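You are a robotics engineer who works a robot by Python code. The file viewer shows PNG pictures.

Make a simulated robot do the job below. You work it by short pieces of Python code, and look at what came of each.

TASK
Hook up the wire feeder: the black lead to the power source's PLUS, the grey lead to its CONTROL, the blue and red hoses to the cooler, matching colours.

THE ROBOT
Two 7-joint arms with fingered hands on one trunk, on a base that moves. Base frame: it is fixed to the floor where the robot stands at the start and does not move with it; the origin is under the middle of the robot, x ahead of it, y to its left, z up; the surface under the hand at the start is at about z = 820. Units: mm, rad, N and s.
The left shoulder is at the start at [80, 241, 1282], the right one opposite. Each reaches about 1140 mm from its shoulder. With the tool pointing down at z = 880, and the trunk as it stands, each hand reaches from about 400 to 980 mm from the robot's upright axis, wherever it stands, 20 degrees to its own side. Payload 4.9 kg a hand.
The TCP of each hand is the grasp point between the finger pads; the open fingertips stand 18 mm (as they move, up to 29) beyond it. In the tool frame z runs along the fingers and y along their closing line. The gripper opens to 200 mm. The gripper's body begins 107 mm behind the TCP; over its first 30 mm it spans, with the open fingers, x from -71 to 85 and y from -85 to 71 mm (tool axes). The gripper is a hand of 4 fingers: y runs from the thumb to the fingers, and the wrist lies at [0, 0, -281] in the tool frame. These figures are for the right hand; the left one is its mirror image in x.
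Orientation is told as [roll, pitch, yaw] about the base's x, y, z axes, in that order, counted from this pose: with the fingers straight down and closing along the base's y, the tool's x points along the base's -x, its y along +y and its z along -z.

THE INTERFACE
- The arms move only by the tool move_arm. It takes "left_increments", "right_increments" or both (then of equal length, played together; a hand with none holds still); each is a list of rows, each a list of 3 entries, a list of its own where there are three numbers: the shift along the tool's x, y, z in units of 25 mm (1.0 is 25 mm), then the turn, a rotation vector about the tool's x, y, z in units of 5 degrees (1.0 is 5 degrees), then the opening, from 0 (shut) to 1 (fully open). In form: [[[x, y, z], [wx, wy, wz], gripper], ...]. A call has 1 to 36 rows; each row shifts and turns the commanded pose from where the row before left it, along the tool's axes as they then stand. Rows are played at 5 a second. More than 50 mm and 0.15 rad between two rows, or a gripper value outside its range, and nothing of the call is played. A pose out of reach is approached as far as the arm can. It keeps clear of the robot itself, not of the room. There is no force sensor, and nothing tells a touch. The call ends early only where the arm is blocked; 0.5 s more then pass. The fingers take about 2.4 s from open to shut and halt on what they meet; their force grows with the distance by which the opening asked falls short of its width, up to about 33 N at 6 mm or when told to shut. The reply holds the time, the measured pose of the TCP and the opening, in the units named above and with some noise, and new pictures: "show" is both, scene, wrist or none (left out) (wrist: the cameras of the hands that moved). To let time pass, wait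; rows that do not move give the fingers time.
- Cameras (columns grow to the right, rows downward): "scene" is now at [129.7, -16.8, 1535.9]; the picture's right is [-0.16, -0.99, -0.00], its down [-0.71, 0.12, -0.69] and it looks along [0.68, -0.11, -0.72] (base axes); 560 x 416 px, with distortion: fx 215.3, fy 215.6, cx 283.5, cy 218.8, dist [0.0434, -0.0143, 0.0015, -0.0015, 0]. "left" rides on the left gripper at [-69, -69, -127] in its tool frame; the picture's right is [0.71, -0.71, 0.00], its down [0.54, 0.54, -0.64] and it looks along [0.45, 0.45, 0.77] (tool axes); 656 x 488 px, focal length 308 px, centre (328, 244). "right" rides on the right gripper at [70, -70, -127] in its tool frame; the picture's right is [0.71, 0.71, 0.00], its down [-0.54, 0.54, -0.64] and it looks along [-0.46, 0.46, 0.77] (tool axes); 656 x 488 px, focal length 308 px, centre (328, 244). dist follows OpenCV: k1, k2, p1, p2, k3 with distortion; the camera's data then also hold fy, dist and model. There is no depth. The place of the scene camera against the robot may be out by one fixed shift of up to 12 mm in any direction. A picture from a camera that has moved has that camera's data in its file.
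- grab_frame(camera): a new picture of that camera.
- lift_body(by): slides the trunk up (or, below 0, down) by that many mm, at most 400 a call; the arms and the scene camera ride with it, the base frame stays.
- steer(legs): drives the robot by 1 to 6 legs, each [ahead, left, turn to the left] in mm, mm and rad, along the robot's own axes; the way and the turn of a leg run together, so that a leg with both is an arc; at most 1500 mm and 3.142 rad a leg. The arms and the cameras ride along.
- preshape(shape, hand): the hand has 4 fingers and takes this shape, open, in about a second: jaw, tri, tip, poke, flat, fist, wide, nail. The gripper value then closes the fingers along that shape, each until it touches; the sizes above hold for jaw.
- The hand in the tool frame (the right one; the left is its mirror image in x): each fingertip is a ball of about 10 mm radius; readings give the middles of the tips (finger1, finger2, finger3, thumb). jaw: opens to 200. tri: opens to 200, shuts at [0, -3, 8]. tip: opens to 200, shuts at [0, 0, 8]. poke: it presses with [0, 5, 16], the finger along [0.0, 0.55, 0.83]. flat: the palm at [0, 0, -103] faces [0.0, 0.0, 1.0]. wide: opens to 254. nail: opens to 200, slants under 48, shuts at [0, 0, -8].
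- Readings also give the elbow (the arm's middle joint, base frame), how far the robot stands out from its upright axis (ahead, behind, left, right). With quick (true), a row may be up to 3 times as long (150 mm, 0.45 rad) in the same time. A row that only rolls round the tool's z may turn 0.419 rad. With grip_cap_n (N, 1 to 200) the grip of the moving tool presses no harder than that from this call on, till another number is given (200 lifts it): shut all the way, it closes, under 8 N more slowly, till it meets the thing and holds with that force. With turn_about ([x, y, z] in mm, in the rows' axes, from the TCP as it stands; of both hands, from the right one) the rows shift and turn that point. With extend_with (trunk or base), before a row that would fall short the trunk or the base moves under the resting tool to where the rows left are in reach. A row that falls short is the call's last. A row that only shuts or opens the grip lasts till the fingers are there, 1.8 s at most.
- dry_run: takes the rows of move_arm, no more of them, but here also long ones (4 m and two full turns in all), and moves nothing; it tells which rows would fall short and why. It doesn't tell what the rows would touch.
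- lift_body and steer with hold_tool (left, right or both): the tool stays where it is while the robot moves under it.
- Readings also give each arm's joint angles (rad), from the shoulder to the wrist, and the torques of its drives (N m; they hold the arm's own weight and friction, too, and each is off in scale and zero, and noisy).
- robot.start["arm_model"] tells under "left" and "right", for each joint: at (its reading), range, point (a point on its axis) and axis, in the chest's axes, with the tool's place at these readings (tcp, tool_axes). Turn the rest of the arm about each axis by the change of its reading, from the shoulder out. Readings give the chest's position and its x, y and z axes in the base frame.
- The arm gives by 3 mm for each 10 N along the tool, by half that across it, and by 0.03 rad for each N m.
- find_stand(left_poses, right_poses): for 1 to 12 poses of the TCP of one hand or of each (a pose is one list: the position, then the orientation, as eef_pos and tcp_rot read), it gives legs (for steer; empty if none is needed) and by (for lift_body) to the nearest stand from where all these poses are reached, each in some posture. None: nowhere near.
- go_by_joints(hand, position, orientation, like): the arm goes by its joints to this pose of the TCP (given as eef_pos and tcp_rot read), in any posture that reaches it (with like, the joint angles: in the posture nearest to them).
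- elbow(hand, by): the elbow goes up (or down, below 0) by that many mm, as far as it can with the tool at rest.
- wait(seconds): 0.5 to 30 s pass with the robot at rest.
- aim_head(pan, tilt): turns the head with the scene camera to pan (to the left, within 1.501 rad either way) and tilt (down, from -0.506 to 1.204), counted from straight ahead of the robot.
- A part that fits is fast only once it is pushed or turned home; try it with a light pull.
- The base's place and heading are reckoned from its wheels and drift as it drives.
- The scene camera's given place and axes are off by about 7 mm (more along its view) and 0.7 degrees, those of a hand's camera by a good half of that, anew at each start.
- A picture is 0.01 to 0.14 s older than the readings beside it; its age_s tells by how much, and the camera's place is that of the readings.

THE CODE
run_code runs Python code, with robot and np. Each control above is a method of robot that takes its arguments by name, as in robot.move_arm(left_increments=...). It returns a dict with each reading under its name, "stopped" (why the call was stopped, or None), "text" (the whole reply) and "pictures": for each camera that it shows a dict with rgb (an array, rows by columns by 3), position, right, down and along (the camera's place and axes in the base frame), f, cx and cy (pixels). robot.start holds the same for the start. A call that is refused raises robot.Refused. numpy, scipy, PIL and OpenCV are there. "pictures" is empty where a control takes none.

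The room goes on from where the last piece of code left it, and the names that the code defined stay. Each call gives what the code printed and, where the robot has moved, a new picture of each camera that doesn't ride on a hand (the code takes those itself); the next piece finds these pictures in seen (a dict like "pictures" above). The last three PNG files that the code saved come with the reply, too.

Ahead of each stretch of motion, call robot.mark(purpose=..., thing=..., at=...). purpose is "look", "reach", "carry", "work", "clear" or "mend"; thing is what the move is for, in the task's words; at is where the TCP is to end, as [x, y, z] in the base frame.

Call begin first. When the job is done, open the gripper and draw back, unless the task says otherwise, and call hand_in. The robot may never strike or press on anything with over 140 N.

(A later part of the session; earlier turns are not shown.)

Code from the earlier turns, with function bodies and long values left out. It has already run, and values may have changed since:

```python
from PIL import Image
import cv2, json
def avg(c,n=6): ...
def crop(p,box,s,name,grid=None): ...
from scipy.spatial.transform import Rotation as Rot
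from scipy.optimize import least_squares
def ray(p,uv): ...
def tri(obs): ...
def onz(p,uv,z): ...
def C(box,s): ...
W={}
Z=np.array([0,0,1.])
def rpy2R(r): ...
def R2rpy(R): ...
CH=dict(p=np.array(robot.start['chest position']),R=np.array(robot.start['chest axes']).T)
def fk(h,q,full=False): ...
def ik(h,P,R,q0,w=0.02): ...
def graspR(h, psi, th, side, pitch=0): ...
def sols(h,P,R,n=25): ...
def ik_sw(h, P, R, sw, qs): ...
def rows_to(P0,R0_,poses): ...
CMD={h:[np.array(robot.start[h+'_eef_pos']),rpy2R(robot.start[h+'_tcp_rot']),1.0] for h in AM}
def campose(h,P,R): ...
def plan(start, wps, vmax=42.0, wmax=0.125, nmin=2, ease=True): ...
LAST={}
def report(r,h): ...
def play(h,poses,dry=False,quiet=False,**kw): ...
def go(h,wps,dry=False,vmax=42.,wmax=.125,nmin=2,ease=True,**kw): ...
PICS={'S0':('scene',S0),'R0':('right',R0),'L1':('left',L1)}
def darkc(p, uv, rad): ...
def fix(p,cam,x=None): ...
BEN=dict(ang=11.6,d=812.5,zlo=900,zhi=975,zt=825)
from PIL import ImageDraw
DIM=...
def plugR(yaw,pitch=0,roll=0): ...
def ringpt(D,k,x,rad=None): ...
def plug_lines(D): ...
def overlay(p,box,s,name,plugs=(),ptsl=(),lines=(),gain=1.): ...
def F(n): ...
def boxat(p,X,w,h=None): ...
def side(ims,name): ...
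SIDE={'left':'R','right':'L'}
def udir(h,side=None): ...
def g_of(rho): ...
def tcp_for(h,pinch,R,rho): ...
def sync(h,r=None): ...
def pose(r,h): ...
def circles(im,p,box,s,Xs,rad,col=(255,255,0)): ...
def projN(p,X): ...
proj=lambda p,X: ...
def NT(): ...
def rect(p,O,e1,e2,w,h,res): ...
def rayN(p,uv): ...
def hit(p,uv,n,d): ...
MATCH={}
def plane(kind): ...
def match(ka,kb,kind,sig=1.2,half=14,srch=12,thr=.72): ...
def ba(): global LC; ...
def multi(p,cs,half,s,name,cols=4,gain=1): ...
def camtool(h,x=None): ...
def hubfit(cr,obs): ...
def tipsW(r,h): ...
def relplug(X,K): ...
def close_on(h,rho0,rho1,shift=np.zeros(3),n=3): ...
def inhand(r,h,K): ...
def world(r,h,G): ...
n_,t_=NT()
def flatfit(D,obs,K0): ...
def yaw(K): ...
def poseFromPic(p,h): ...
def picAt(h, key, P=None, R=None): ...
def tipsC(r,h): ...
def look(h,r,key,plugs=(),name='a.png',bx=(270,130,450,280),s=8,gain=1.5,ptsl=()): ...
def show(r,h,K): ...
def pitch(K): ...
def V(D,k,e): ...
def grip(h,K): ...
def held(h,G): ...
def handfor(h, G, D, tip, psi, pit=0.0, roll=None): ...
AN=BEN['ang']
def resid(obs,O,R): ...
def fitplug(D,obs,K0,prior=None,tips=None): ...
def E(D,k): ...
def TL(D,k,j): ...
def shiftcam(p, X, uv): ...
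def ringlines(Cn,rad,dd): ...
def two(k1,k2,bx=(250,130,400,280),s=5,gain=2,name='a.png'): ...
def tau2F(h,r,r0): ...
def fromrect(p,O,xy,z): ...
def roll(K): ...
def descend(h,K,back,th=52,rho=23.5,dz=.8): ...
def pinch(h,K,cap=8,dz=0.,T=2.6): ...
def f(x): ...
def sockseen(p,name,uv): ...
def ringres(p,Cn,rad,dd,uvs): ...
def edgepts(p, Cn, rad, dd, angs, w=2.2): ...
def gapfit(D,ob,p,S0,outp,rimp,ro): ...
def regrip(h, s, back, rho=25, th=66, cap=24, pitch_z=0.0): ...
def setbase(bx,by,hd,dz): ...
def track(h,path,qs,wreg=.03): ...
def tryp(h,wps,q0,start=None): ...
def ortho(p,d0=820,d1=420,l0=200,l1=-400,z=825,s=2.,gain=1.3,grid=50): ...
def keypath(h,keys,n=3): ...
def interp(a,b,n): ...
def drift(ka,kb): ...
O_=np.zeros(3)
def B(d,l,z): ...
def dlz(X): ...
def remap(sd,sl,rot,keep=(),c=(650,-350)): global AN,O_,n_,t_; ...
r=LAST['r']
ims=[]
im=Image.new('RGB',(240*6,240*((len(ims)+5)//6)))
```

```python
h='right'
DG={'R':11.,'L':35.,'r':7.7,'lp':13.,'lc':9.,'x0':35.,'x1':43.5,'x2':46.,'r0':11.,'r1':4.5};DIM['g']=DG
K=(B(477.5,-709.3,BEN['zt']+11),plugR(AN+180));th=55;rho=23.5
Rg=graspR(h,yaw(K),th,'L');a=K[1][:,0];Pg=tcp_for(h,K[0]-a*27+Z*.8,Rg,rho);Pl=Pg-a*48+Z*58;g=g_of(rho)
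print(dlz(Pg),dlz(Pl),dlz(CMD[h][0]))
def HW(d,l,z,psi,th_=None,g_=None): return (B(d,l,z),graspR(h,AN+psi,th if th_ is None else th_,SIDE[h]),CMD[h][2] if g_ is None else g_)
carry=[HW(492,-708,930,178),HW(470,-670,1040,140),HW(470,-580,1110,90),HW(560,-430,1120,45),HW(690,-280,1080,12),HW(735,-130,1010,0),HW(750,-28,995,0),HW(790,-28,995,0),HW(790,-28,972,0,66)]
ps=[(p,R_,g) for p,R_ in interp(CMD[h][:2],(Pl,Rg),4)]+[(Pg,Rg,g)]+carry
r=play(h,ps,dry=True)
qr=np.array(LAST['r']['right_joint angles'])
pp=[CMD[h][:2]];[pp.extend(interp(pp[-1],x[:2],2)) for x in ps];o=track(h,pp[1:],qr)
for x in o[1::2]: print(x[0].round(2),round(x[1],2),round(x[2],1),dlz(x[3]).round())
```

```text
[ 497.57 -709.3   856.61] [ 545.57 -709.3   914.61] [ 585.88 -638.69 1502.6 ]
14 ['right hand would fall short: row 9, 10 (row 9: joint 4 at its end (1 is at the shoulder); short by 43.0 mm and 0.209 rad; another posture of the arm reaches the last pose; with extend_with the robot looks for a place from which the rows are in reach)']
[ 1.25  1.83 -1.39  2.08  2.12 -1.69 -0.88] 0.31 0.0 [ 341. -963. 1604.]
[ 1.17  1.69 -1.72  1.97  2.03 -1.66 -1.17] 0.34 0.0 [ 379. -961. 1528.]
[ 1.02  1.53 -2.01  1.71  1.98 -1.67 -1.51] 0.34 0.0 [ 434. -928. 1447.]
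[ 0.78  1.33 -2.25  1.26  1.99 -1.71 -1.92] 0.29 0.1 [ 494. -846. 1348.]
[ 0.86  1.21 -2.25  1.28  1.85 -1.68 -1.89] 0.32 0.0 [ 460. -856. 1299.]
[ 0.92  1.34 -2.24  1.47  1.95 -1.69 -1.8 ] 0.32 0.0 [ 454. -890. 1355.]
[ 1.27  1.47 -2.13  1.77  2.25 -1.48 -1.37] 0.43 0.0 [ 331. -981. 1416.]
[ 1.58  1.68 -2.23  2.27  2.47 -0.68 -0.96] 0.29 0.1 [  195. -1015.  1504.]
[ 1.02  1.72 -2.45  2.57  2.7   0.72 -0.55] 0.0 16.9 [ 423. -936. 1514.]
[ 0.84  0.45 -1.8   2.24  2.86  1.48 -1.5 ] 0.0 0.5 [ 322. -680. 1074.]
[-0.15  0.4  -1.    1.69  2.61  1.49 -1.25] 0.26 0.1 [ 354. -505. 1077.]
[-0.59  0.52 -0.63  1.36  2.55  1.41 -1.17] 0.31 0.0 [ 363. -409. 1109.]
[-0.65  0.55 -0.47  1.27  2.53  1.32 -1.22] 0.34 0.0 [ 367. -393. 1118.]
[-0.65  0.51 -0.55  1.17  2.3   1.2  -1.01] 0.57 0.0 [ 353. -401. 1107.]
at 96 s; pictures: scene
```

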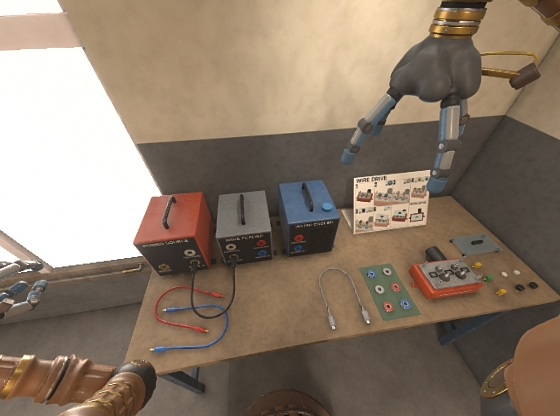

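```python
def dry(h,wps,start=None,pre=(),n=30):
    ps=plan(start or CMD[h],wps,ease=False);idx=np.unique(np.linspace(0,len(ps)-1,min(n,len(ps))).round().astype(int));ps=list(pre)+[ps[i] for i in idx]
    rows=rows_to(*CMD[h][:2],ps);r=robot.dry_run(**{h+'_increments':rows});print(len(rows),r['text'].split('\n')[:-1]);return ps
pre=[(p,R_,g) for p,R_ in interp(CMD[h][:2],(Pl,Rg),4)]+[(Pg,Rg,g)]
carry=[HW(495,-706,930,178),HW(520,-650,1030,138),HW(585,-540,1080,90),HW(670,-380,1080,45),HW(720,-250,1055,14),HW(738,-130,1010,0),HW(750,-28,995,0),HW(790,-28,995,0),HW(790,-28,972,0,66)]
ps=dry(h,carry,(Pg,Rg,g),pre)
o=track(h,[x[:2] for x in ps],qr)
for x in o[4::2]: print(x[0].round(2),round(x[1],2),round(x[2],1),dlz(x[3]).round())
```

```text
35 ['every row is in reach']
[ 0.85  1.21 -2.25  1.28  1.86 -1.68 -1.9 ] 0.31 0.0 [ 460. -856. 1299.]
[ 0.92  1.36 -2.24  1.48  1.97 -1.68 -1.78] 0.32 0.0 [ 455. -892. 1363.]
[ 1.01  1.43 -2.19  1.55  2.13 -1.64 -1.63] 0.37 0.0 [ 429. -922. 1392.]
[ 1.15  1.45 -2.13  1.64  2.28 -1.5  -1.4 ] 0.44 0.0 [ 381. -955. 1405.]
[ 1.23  1.46 -2.1   1.72  2.36 -1.36 -1.24] 0.47 0.0 [ 347. -973. 1410.]
[ 1.31  1.47 -2.08  1.83  2.4  -1.17 -1.08] 0.46 0.0 [ 315. -986. 1414.]
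[ 1.36  1.48 -2.08  1.95  2.4  -0.91 -0.9 ] 0.46 0.0 [ 293. -995. 1420.]
[ 1.35  1.52 -2.14  2.09  2.35 -0.57 -0.68] 0.43 0.0 [ 300. -995. 1438.]
[ 1.08  1.68 -2.33  2.26  2.52  0.14 -0.52] 0.24 0.1 [ 402. -950. 1502.]
[ 0.79  1.75 -2.43  2.32  2.69  0.63 -0.34] 0.14 0.2 [ 501. -864. 1531.]
[ 0.38  1.84 -2.57  2.31  2.86  1.04 -0.01] 0.0 11.5 [ 584. -712. 1566.]
[ 1.62  0.08 -2.28  2.19  2.86  1.23 -2.03] 0.0 17.8 [ 199. -579. 1033.]
[ 1.49 -0.16 -2.2   1.97  2.55  1.2  -1.87] 0.31 0.0 [ 194. -470. 1043.]
[ 1.53 -0.47 -2.21  1.56  2.17  1.06 -1.64] 0.34 0.0 [ 192. -343. 1093.]
[ 1.56 -0.7  -2.07  1.31  1.94  0.88 -1.6 ] 0.31 0.0 [ 202. -266. 1150.]
[ 1.56 -0.69 -1.99  1.17  1.58  0.66 -1.27] 0.31 0.1 [ 203. -271. 1146.]
at 96 s; pictures: scene
```

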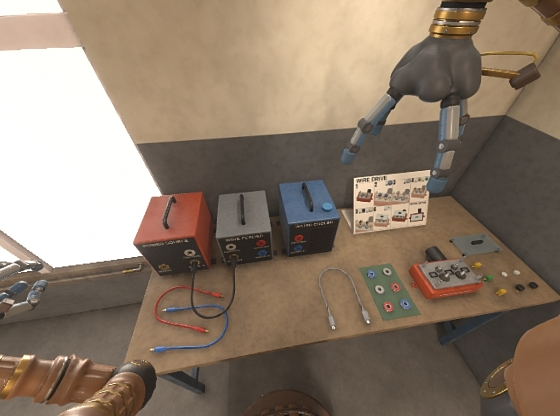

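```python
cR=C((0,0,656,488),2);cS=C((0,0,560,416),2.4)
for uR,uS in [((447,300),(815,525)),((622,440),(693,533)),((500,226),(797,602))]:
    X,e=tri([(F('R40'),cR(*uR)),(F('S40'),cS(*uS))]);print('cooler corner',dlz(X).round(),np.round(e,1))
Rl=graspR(h,yaw(K),46,'L');Pl=tcp_for(h,K[0]-a*(27+41)+Z*64,Rl,rho);print(dlz(Pl),'wrist',dlz(Pl-Rl[:,2]*281))
ps=plan(CMD[h],[(Pl,Rl,g)],vmax=46)
ps=[(p,R_,max(g,1-(1-g)*(i+1)/11)) for i,(p,R_,_) in enumerate(ps)]
print([dlz(p-R_[:,2]*281).round().tolist() for p,R_,_ in ps[-6:]])
robot.mark(purpose='reach',thing='grey lead',at=Pg.round().tolist())
r=play(h,ps)
p=look(h,r,'R41',[(DG,*K)],'a.png',(200,130,440,330),5,1.)
PICS['S41']=('scene',avg('scene',4));crop(PICS['R41'][1],(0,0,656,488),1.6,'b.png')
```

```text
cooler corner [ 828. -678. 1055.] [1.5 1.5]
cooler corner [ 819. -454. 1079.] [1.2 1.2]
cooler corner [ 817. -675.  836.] [3.8 3.8]
[ 534.93 -709.3   918.43] wrist [ 737.06 -709.3  1113.63]
[[700.0, -707.0, 1334.0], [710.0, -709.0, 1282.0], [720.0, -710.0, 1228.0], [729.0, -710.0, 1174.0], [734.0, -710.0, 1133.0], [737.0, -709.0, 1114.0]]
right t 100.0 stopped None pos [ 676.9 -571.1  918.8] err [-1.73 -2.45  0.37] rot err deg [-0.09 -0.02  0.14] w 47.1
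  q [1.0, 1.244, -2.056, 1.496, 1.698, -1.752, -1.777] elbow [611.8, -777.8, 1317.1] chest z 1481.7
  tips [[33.3, -0.2, 8.4], [0.0, 32.7, 8.1], [-31.1, 0.1, 8.2], [0.3, -32.8, 7.7]]
  cam-derived err [-1.57 -2.26  0.12]
at 100 s; pictures: scene, a.png, b.png
```

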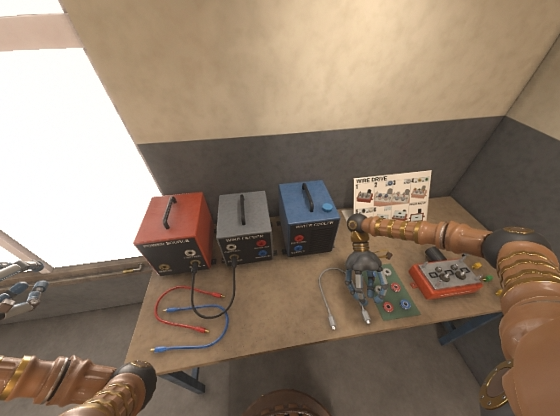

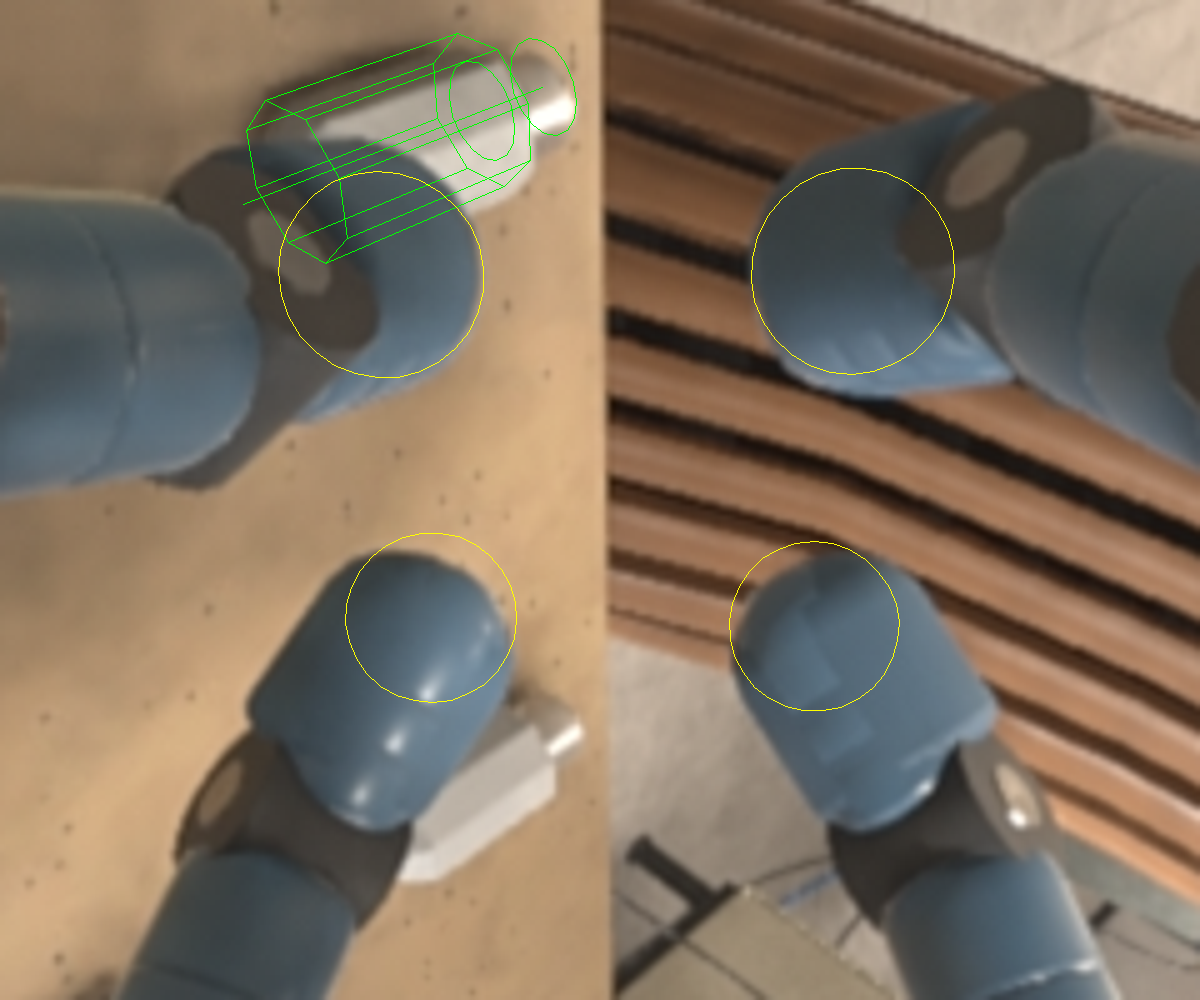

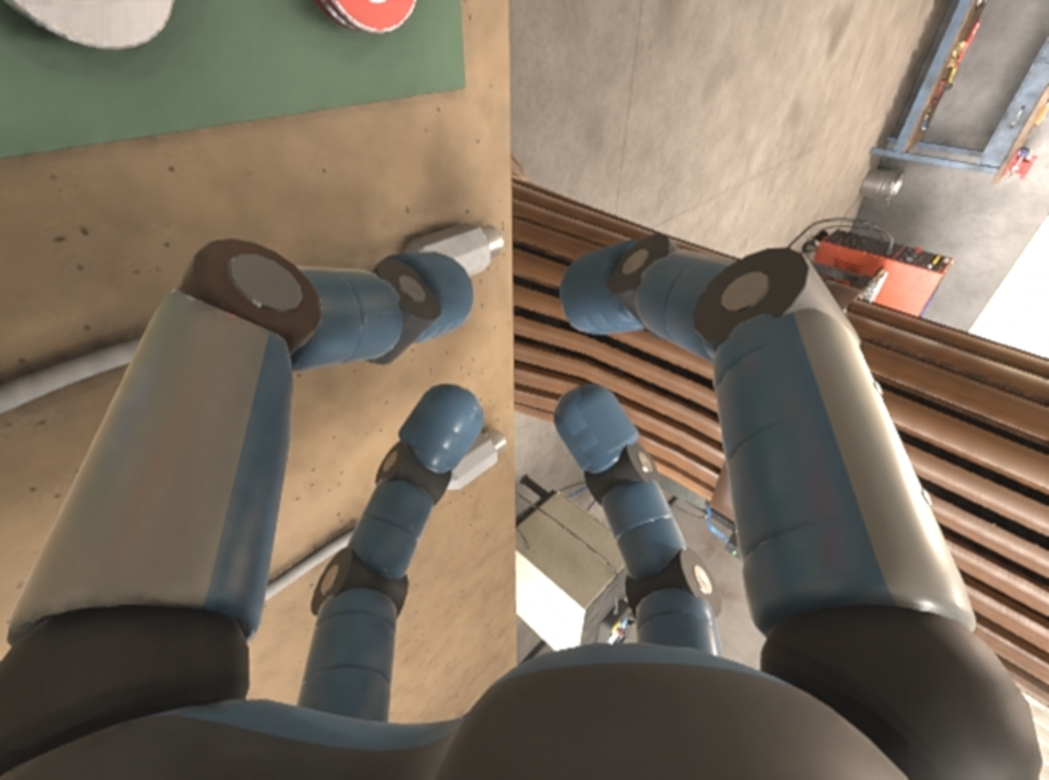

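```python
CMD[h][0]=CMD[h][0]+np.array([-1.6,-2.3,.2]);p=picAt(h,'R41')
bx=(245,128,325,188);side([overlay(p,bx,9,None,gain=.8),overlay(p,bx,9,None,[(DG,*K)],gain=.8)],'a.png')
side([ortho(p,600,430,-540,-830,BEN['zt'],s=2.6,gain=1.,grid=20),ortho(F('R39'),600,430,-540,-830,BEN['zt'],s=2.6,gain=1.,grid=20)],'b.png')
```

```text
at 100 s; pictures: a.png, b.png
```

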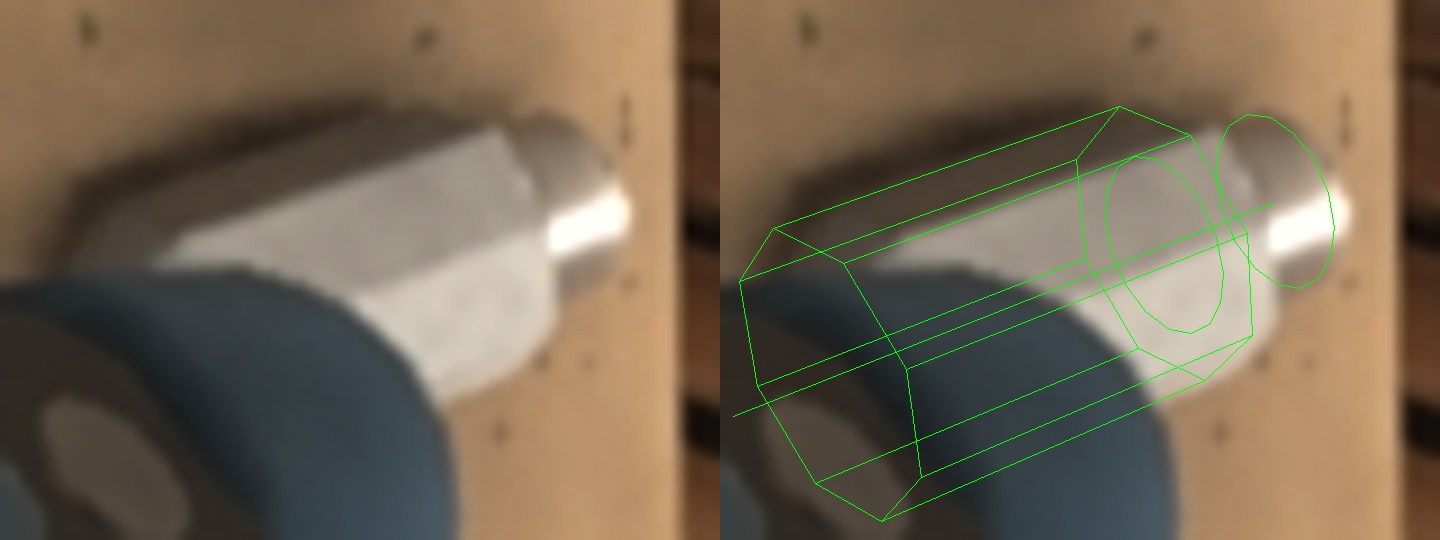

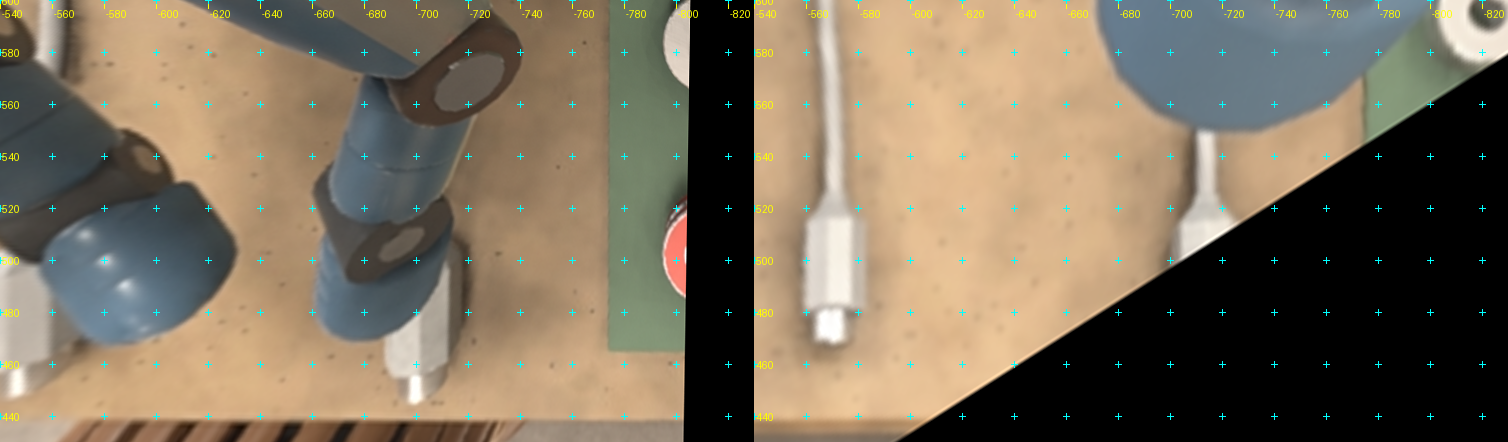

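```python
c=C(bx,9)
ob=[(p,ringpt(DG,1,0),c(500,131)),(p,ringpt(DG,0,0),c(547,226)),(p,ringpt(DG,7,0),c(556,326)),(p,E(DG,1),c(200,234)),(p,E(DG,1),c(400,167)),(p,E(DG,0),c(390,288)),(p,E(DG,6),c(470,392)),(p,ringpt(DG,1,-35),c(170,245),.8)]
K2=fitplug(DG,ob,K,prior=[8,8,.01,.01,.01,6]);print(dlz(K2[0]),yaw(K2))
K1=(B(478,-568.7,BEN['zt']+11),plugR(AN+180))
b1=(272,258,326,314)
side([overlay(p,bx,9,None,[(DG,*K2)],gain=.8),overlay(p,b1,10,None,[(DG,*K1)],gain=.8)],'a.png')
side([overlay(F('R39'),(200,25,250,80),12,None,[(DG,*K1)],gain=.7),overlay(F('R39'),(110,0,160,40),12,None,[(DG,*K2)],gain=.7)],'b.png')
```

```text
fit d [ 2.89 -0.38 -0.   -0.    0.   -1.01] sd [0.21 0.16 0.01 0.01 0.01 0.52] res [-0.3 -0.3  1.8  0.2  0.1  0.8 -0.1 -0.7  0.2 -0.3 -1.9  0.5] yaw,pitch -167.9 -0.0
[ 474.61 -708.92  831.97] -167.86471179780753
at 100 s; pictures: a.png, b.png
```

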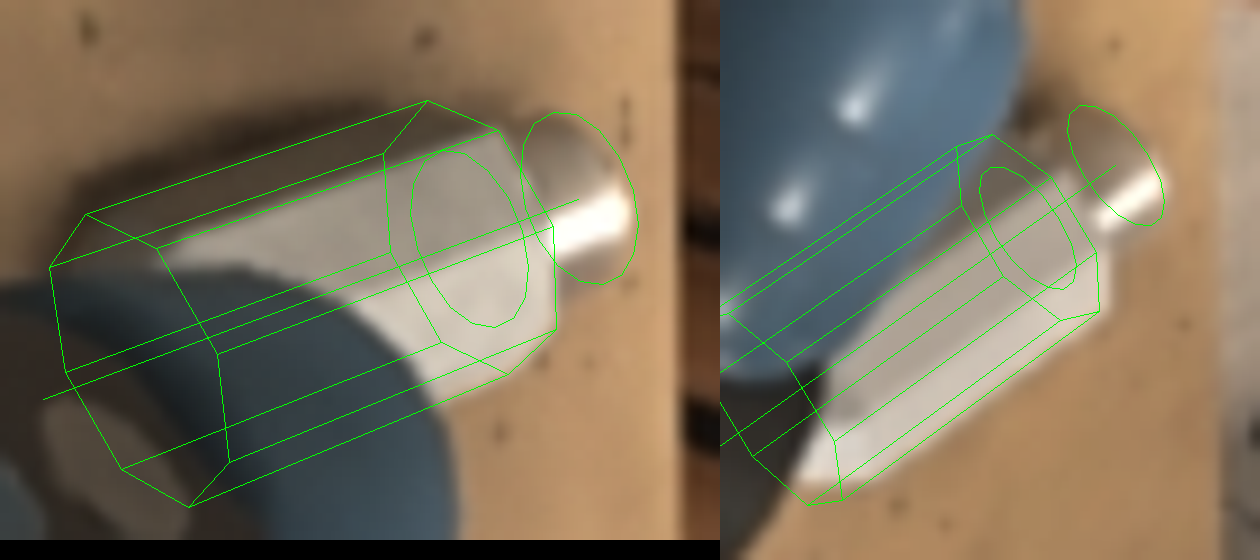

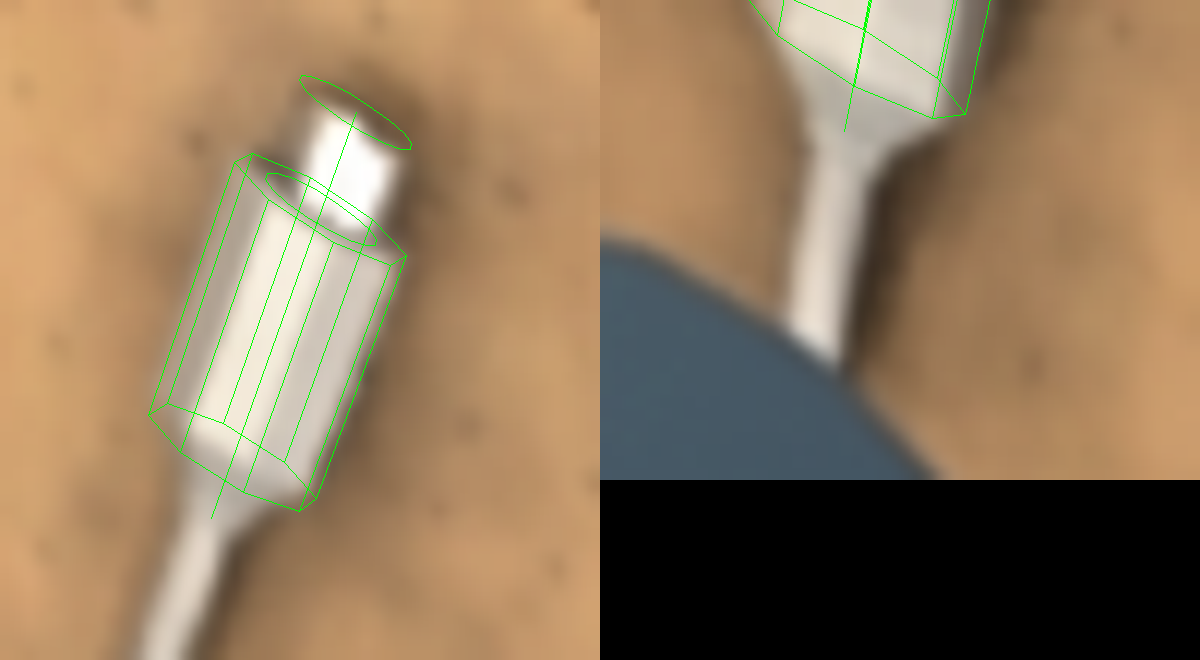

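```python
DG.update(R=11.4,L=34.2,lp=12.5,x0=34.2,r0=11.4,x1=42.5,x2=45.)
K2=fitplug(DG,ob[:-1],(K[0]+Z*.4,K[1]),prior=[8,8,.01,.01,.01,3]);print(dlz(K2[0]))
r=descend(h,K2,25.5,th=54,rho=24,dz=.7)
p=look(h,r,'R42',[(DG,*K2)],'a.png',(200,130,440,330),5,1.)
show(r,h,K2)
```

```text
fit d [ 2.38 -0.08 -0.   -0.   -0.   -0.67] sd [0.23 0.16 0.01 0.01 0.01 0.58] res [-0.9 -0.4  1.4  0.2 -0.2  0.8  0.2 -0.8  0.3 -0.3] yaw,pitch -167.5 0.0
[ 475.12 -709.22  832.37]
right t 101.7 stopped None pos [ 637.4 -576.7  859.1] err [-0.41  1.61  1.91] rot err deg [-0.01  0.16 -0.11] w 47.3
  q [0.958, 1.138, -2.131, 1.332, 1.71, -1.777, -1.84] elbow [608.6, -752.0, 1271.8] chest z 1479.8
  tips [[33.3, -0.2, 8.4], [0.0, 32.7, 8.1], [-32.7, -0.7, 8.2], [0.3, -32.8, 7.7]]
[[  2.69  23.69  38.82]
 [  2.28 -23.12  38.76]
 [-25.11 -22.63   0.89]
 [-25.14  23.41   1.7 ]]
  cam-derived err [-0.98  0.02  2.77]
101.7 w 47.3 [[2.7, 23.7, 38.8], [2.3, -23.1, 38.8], [-25.1, -22.6, 0.9], [-25.1, 23.4, 1.7]] [[33.3, -0.2, 8.4], [0.0, 32.7, 8.1], [-32.7, -0.7, 8.2], [0.3, -32.8, 7.7]] err [-0.4  1.6  1.9]
at 102 s; pictures: scene, a.png
```

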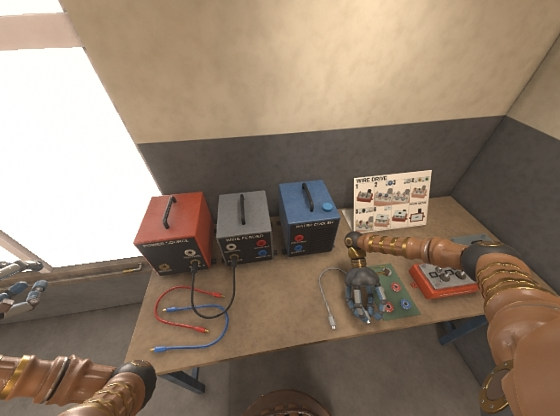

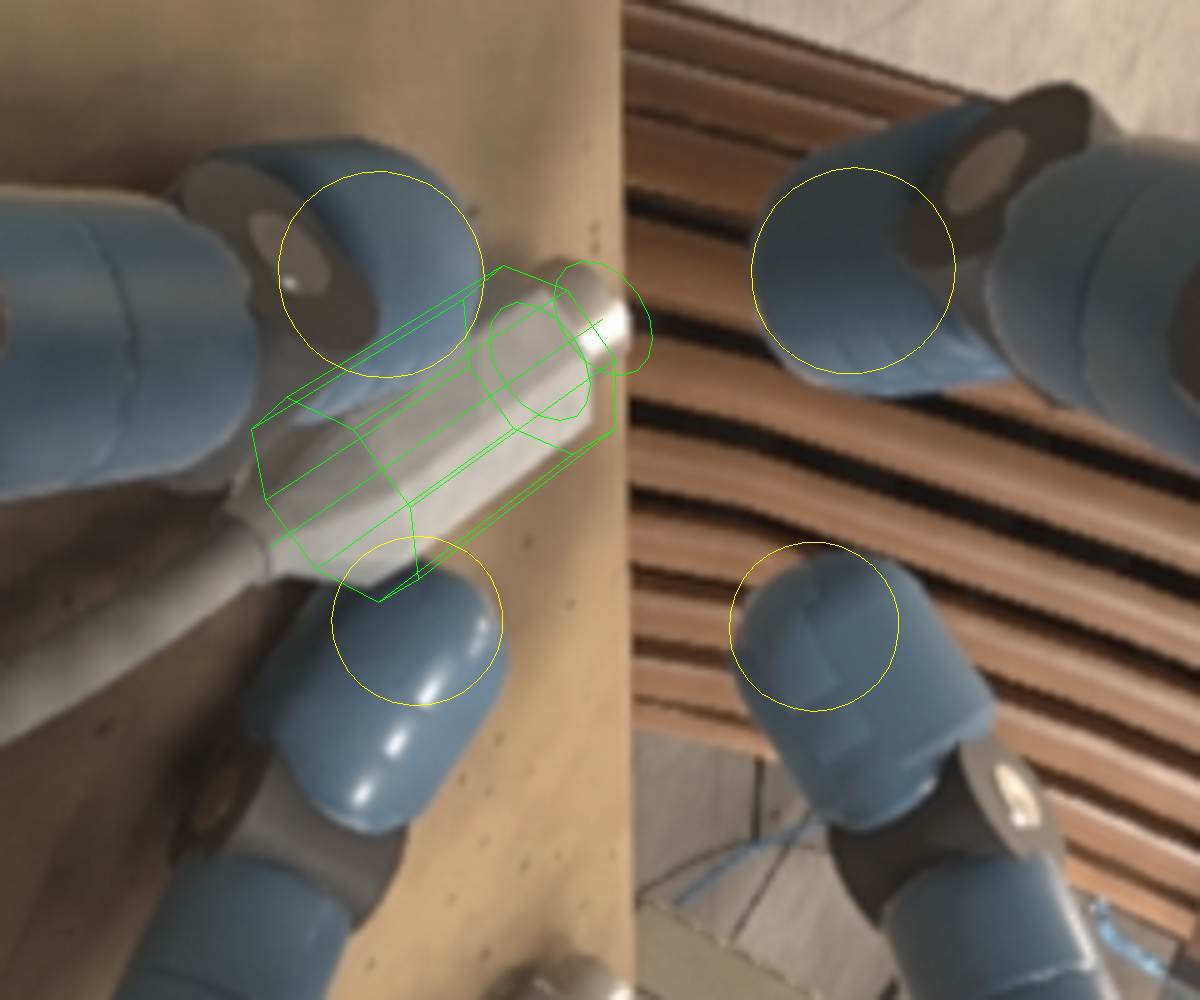

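```python
bx=(235,170,335,260);side([overlay(p,bx,8,None,gain=1.1),overlay(p,bx,8,None,[(DG,*K2)],gain=1.1)],'a.png')
side([ortho(p,600,430,-620,-830,BEN['zt'],s=3.4,gain=1.2,grid=20),ortho(picAt(h,'R41',Pl+np.array([-1.6,-2.3,.2]),Rl),600,430,-620,-830,BEN['zt'],s=3.4,gain=1.,grid=20)],'b.png')
print(r['right_joint torques'])
for i in range(4):
    x=robot.grab_frame(camera='right');print(poseFromPic(x['pictures']['right'],h)[0]-CMD[h][0])
```

```text
[-0.36, 28.31, 10.42, 2.57, 0.74, -1.28, 0.15]
[-0.98  0.02  2.77]
[-0.98  0.02  2.77]
[-0.98  0.02  2.77]
[-0.98  0.02  2.77]
at 102 s; pictures: a.png, b.png
```

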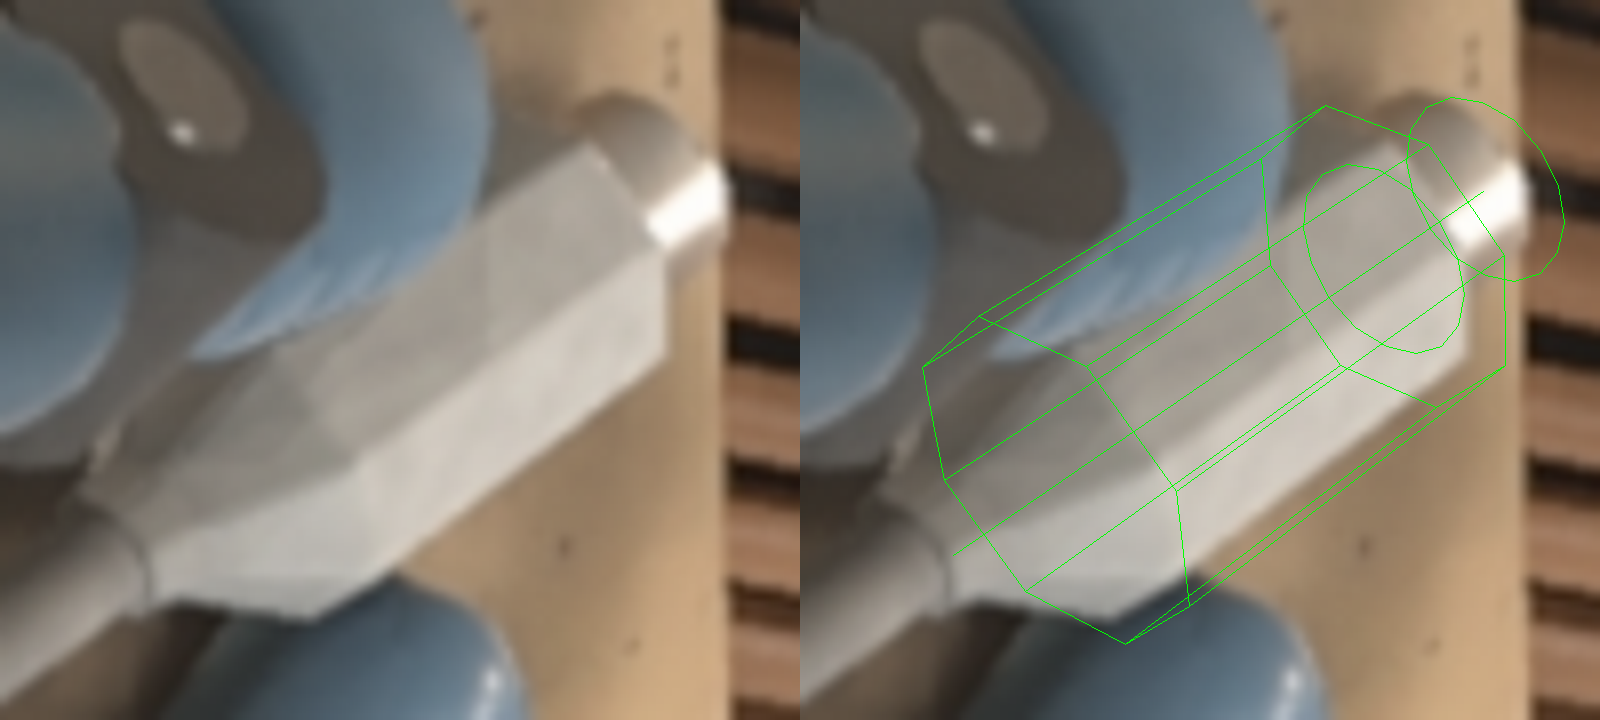

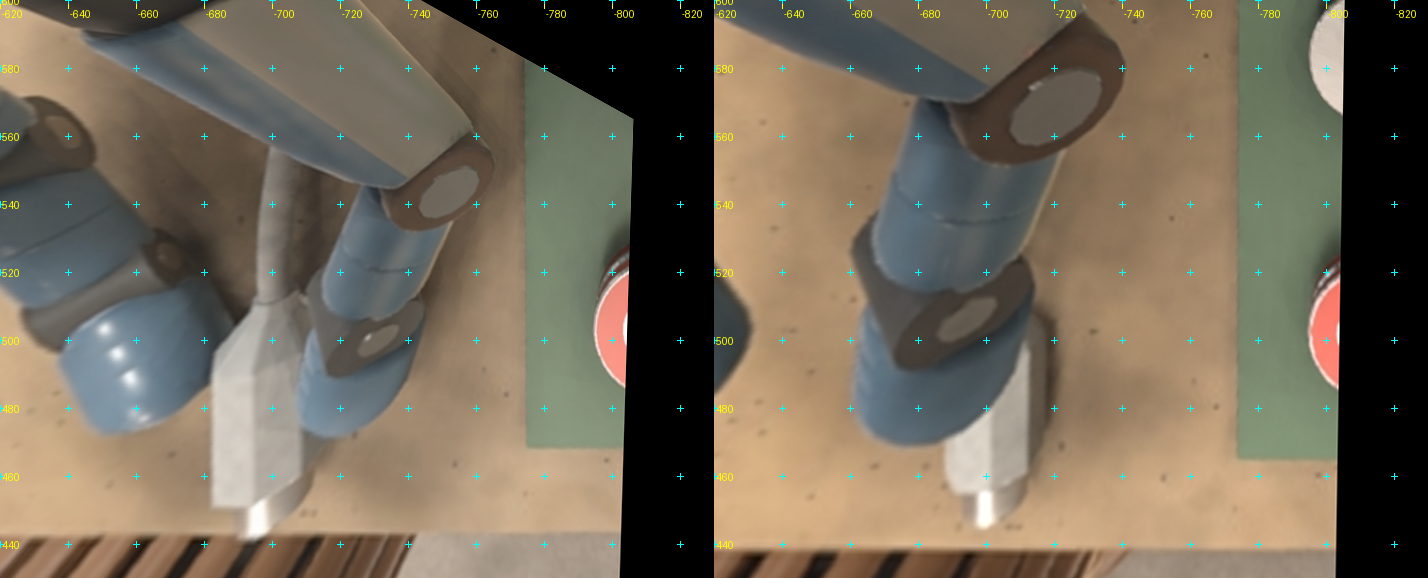

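```python
p1=picAt(h,'R41',Pl+np.array([-1.6,-2.3,.2]),Rl);p2=p
c1=C((245,128,325,188),9);c2=C(bx,8)
def speck(p,uv,rad=2):
    g_=cv2.GaussianBlur(p['rgb'].astype(np.float32).mean(2),(0,0),.7);x,y=int(round(uv[0])),int(round(uv[1]));sub=g_[y-rad:y+rad+1,x-rad:x+rad+1];j,i=np.unravel_index(sub.argmin(),sub.shape);x+=i-rad;y+=j-rad
    f=lambda l,c,r:.5*(l-r)/(l-2*c+r);return np.array([x+f(*g_[y,x-1:x+2]),y+f(*g_[y-1:y+2,x])])
def texmatch(pa,pb,d0,d1,l0,l1,z=None,s=2.,half=9,srch=14,thr=.8):
    z=BEN['zt'] if z is None else z;O=B(d0,l0,z);w,hh=int((l0-l1)*s),int((d0-d1)*s);A,B_=[rect(q,O,-t_,-n_,w,hh,1/s) for q in (pa,pb)]
    def ok(I):
        I=I.astype(float);m=(I[...,0]>I[...,2]*1.25)&(I[...,0]<I[...,1]*1.35)&(I[...,0]>85)&(I[...,1]>I[...,2]*1.12);return cv2.blur(m.astype(np.float32),(2*half+7,2*half+7))>.985
    hp=lambda I:cv2.GaussianBlur(I.astype(np.float32).mean(2),(0,0),1.2)-cv2.GaussianBlur(I.astype(np.float32).mean(2),(0,0),5)
    a_,b_=hp(A),hp(B_);m=ok(A)&ok(B_);e=half+srch+1;m[:e]=m[-e:]=0;m[:,:e]=m[:,-e:]=0
    cs=cv2.goodFeaturesToTrack(a_,80,.05,10,mask=m.astype(np.uint8),blockSize=5);out=[]
    for x,y in ([] if cs is None else cs.reshape(-1,2).astype(int)):
        rr=cv2.matchTemplate(b_[y-half-srch:y+half+srch+1,x-half-srch:x+half+srch+1],a_[y-half:y+half+1,x-half:x+half+1],cv2.TM_CCOEFF_NORMED);j,i=np.unravel_index(rr.argmax(),rr.shape)
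        if rr[j,i]<thr or min(i,j)==0 or max(i,j)==2*srch: continue
        sp=lambda l,c,r:.5*(l-r)/(l-2*c+r);dx,dy=i-srch+sp(*rr[j,i-1:i+2]),j-srch+sp(*rr[j-1:j+2,i])
        out.append(np.r_[O-t_*x/s-n_*y/s,projN(pb,O-t_*(x+dx)/s-n_*(y+dy)/s),dx/s,dy/s])
    out=np.array(out).reshape(-1,7)
    return out[np.linalg.norm(out[:,5:]-np.median(out[:,5:],0),axis=1)<2] if len(out) else out
M=texmatch(p1,p2,560,430,-620,-790);print(len(M),np.c_[dlz(M[:,:3])[:,:2],M[:,5:]].round(1))
def f(x):
    Dx=dict(DG,R=x[6],L=x[7]);q=dict(p2,position=p2['position']+B(*x[:3])-O_);O=B(x[3],x[4],BEN['zt']+x[6]);R_=plugR(x[5])
    ob_=[(p1,ringpt(Dx,1,0),c1(500,131)),(p1,ringpt(Dx,0,0),c1(547,226)),(p1,ringpt(Dx,7,0),c1(556,326)),(p1,E(Dx,1),c1(200,234)),(p1,E(Dx,0),c1(390,288)),(p1,ringpt(Dx,1,-x[7]),c1(170,245),1.),
     (q,ringpt(Dx,1,0),c2(588,145)),(q,ringpt(Dx,0,0),c2(665,247)),(q,ringpt(Dx,7,0),c2(666,355)),(q,ringpt(Dx,0,-x[7]),c2(355,465)),(q,ringpt(Dx,1,-x[7]),c2(275,345),.7),(q,E(Dx,7),c2(430,540))]
    return np.r_[resid(ob_,O,R_),((projN(q,M[:,:3])-M[:,3:5])/.6).ravel()]
s_=least_squares(f,[0,0,2,475,-709,193,11.4,34]);print(s_.x,np.sqrt(np.diag(np.linalg.inv(s_.jac.T@s_.jac))),s_.fun[:21].round(1))
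```

```text
5 [[ 459.  -752.     1.5   -4.1]
 [ 480.5 -767.5    1.2   -3.5]
 [ 462.5 -666.     3.1   -3.3]
 [ 450.5 -773.     1.3   -4.5]
 [ 488.  -761.     1.2   -3.3]]
[  -1.46    0.44    2.02  474.88 -709.08  192.69   11.06   31.84] [0.43 0.25 0.4  0.26 0.17 0.37 0.12 0.29] [-1.1 -0.5  1.3  0.1 -0.2  0.8  0.3  0.4  1.9 -0.6  0.4 -1.1 -0.4  0.7  0.   0.2  0.5  0.6 -0.9  0.5 -1.6]
at 102 s; pictures: none, as the robot has not moved
```

```python
DG.update(R=11.06,L=32.,lp=12.5,x0=32.,r0=11.06,x1=42.,x2=44.)
K2=(B(474.9,-709.1,BEN['zt']+11.06),plugR(192.7))
CMD[h][0]=CMD[h][0]+B(-1.46,.44,2.02)-O_
Rg=graspR(h,192.7,54,'L');a=K2[1][:,0];Pg=tcp_for(h,K2[0]-a*25.2+Z*.5,Rg,23.4);print(Pg-CMD[h][0])
r=play(h,[(Pg,Rg,CMD[h][2])]*2+[(Pg,Rg,.158)]*6,grip_cap_n=10)
p=look(h,r,'R43',[(DG,*K2)],'a.png',(200,130,440,330),5,1.)
show(r,h,K2)
```

```text
[ 1.32  0.06 -3.05]
right t 104.6 stopped None pos [ 638.8 -577.6  855.6] err [ 1.19  0.56 -0.56] rot err deg [-0.08  0.13  0.21] w 33.5
  q [0.949, 1.134, -2.131, 1.321, 1.705, -1.778, -1.848] elbow [604.1, -748.3, 1271.2] chest z 1479.8
  tips [[19.3, -0.3, 4.9], [-0.5, 19.5, 4.9], [-26.4, 0.7, 7.1], [-0.1, -26.1, 8.3]]
  cam-derived err [ 1.1  -0.35  0.49]
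104.6 w 33.5 [[-6.1, 13.9, 32.1], [-6.1, -14.1, 32.1], [-22.9, -19.2, 5.3], [-22.1, 18.4, 4.3]] [[19.3, -0.3, 4.9], [-0.5, 19.5, 4.9], [-26.4, 0.7, 7.1], [-0.1, -26.1, 8.3]] err [ 1.2  0.6 -0.6]
at 105 s; pictures: scene, a.png
```

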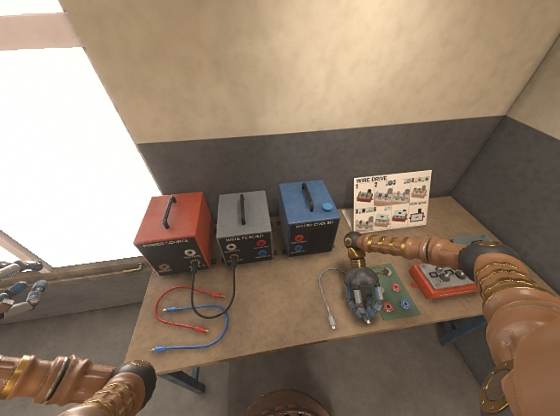

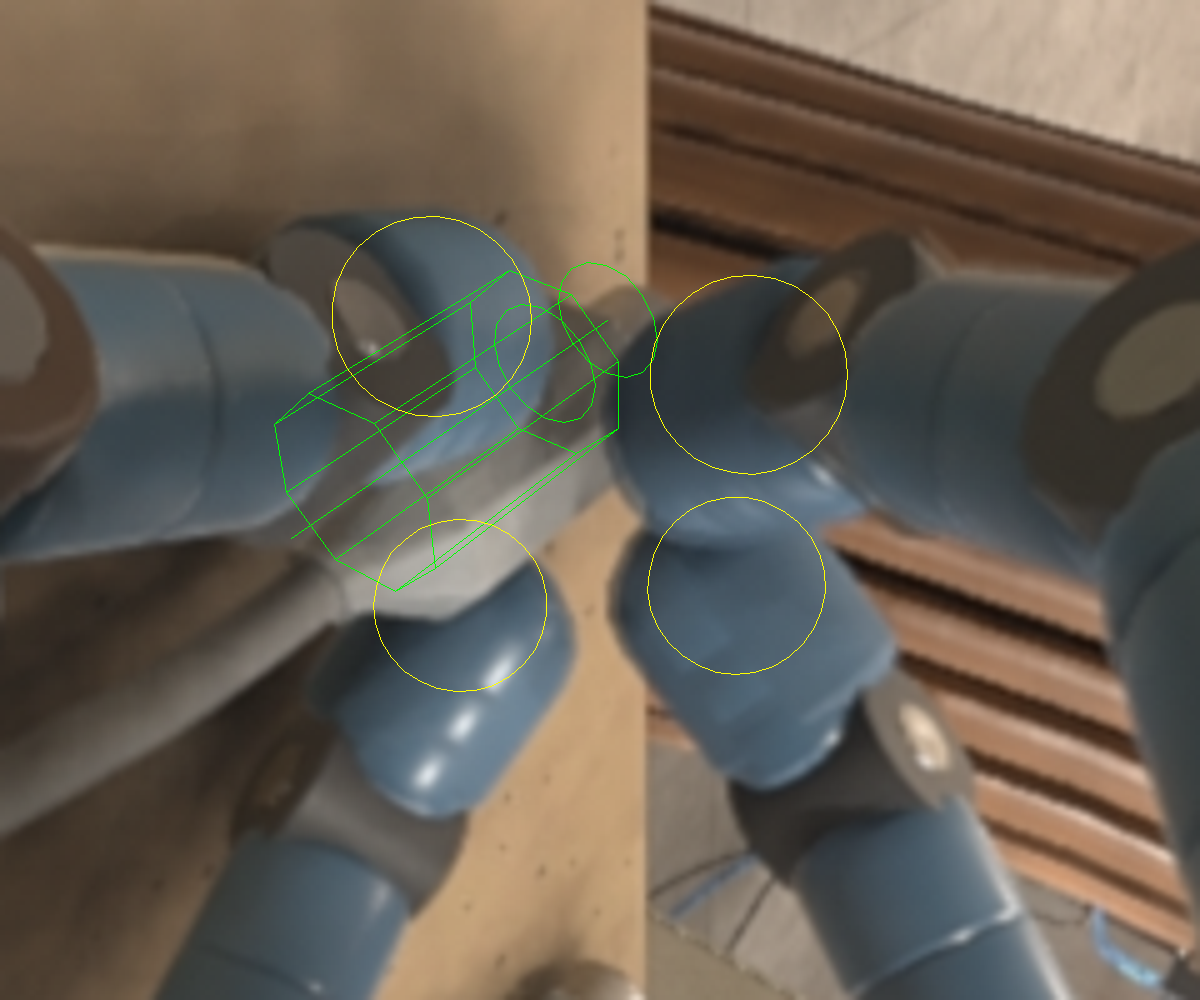

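```python
th=54;print(dlz(CMD[h][0]))
carry=[HW(496,-707,925,178),HW(520,-650,1035,138),HW(585,-540,1090,90),HW(670,-380,1085,45),HW(720,-250,1055,14),HW(738,-130,1010,0),HW(750,-28,995,0),HW(790,-28,995,0),HW(790,-28,972,0,66)]
ps=dry(h,carry,n=36)
robot.mark(purpose='carry',thing='grey lead',at=B(790,-28.5,992).round().tolist())
r=go(h,[HW(496,-707,925,178),HW(512,-668,1015,148)],vmax=30,wmax=.09)
p=look(h,r,'R44',[],'a.png',(200,130,440,330),4,1.)
PICS['S44']=('scene',avg('scene',6));crop(PICS['S44'][1],(260,200,460,370),5,'b.png')
```

```text
[ 492.82 -709.24  856.16]
33 ['every row is in reach']
right t 107.5 stopped None pos [ 649.7 -531.4 1014.1] err [ 2.79  2.24 -0.9 ] rot err deg [0.3  0.03 0.1 ] w 31.6
  q [1.187, 1.314, -1.995, 1.623, 2.084, -1.679, -1.381] elbow [565.1, -843.8, 1350.2] chest z 1480.9
  tips [[17.3, 0.0, 4.9], [0.5, 18.0, 4.9], [-26.4, 2.7, 7.3], [0.1, -24.1, 6.4]]
  cam-derived err [ 1.12  0.85 -0.61]
at 108 s; pictures: scene, a.png, b.png
```

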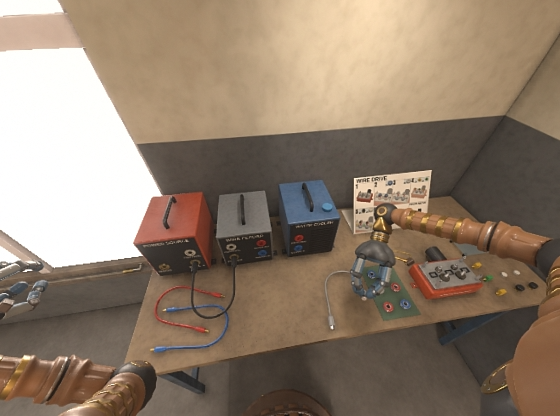

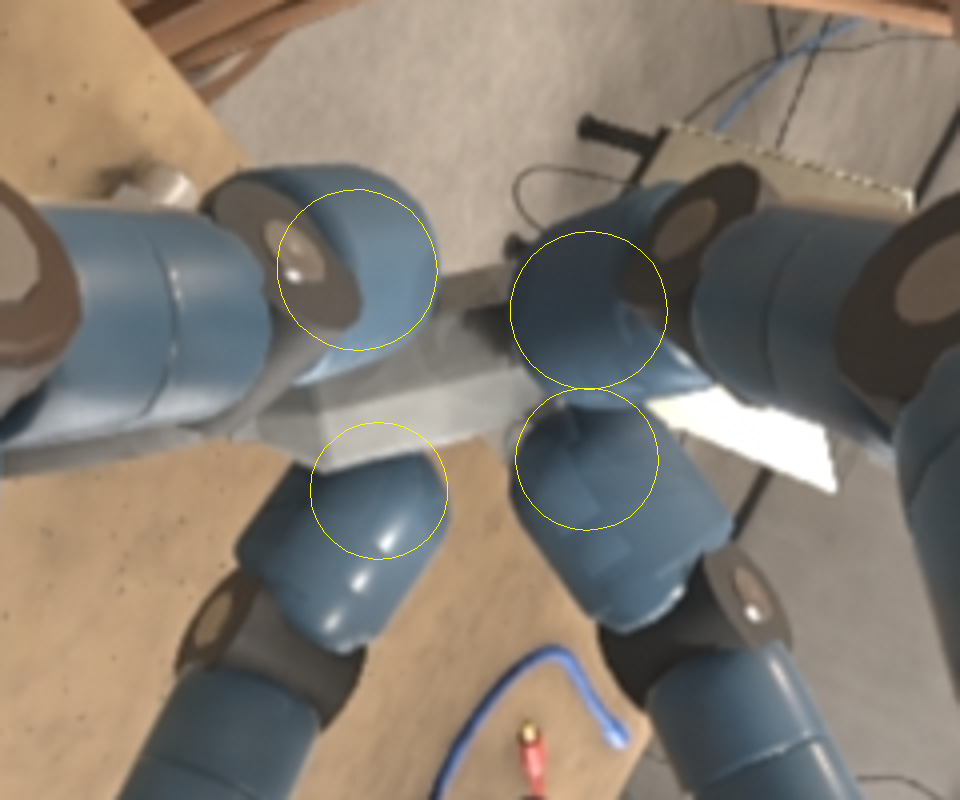

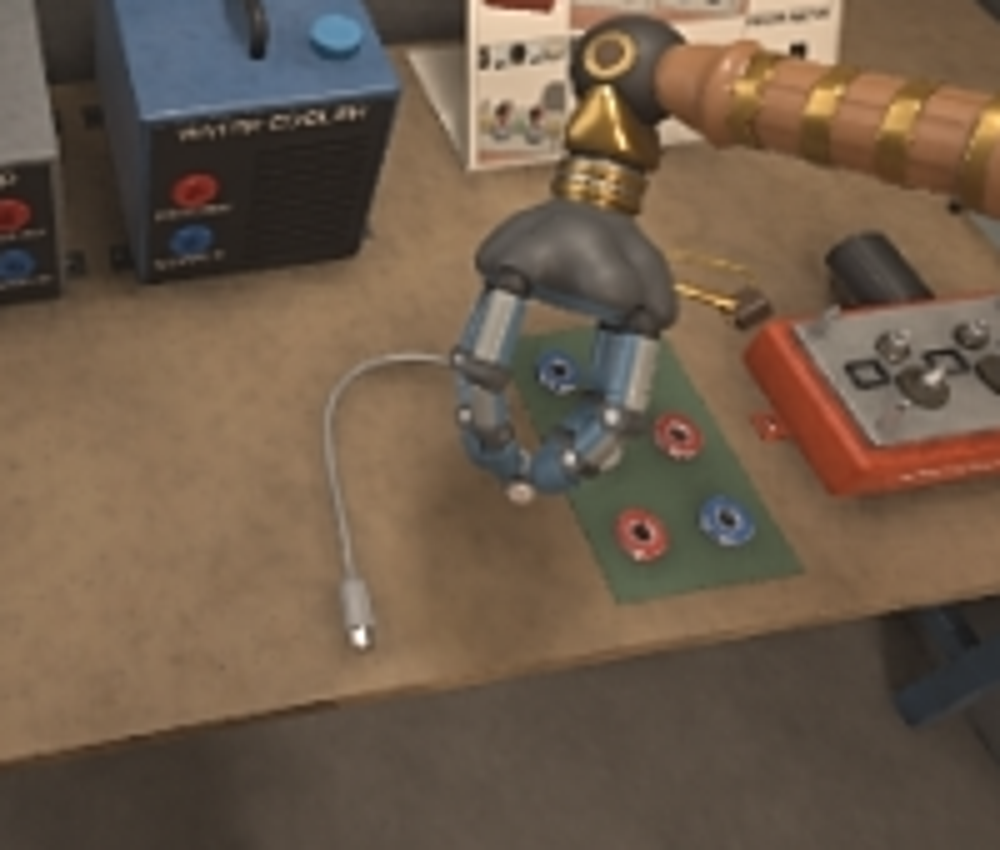

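```python
p43=picAt(h,'R43',Pg,Rg)
bx=(240,180,350,260)
G0=(Rg.T@(K2[0]+K2[1]@np.array([2.,0,3.5])-Pg),Rg.T@K2[1])
def pitched(K,ang,back): 
    R_=K[1]@Rot.from_euler('y',-ang,degrees=True).as_matrix();c=K[0]-K[1][:,0]*back;return c+R_[:,0]*back,R_
Kh=pitched(held(h,G0),22,24)
side([overlay(p,bx,7,None,gain=1.2),overlay(p,bx,7,None,[(DG,*Kh)],gain=1.2)],'a.png')
side([overlay(p43,bx,7,None,gain=1.2),overlay(p43,bx,7,None,[(DG,Pg+Rg@G0[0],Rg@G0[1])],gain=1.2)],'b.png')
crop(PICS['R44'][1],(0,0,656,488),1.8,'c.png')
```

```text
at 108 s; pictures: a.png, b.png, c.png
```

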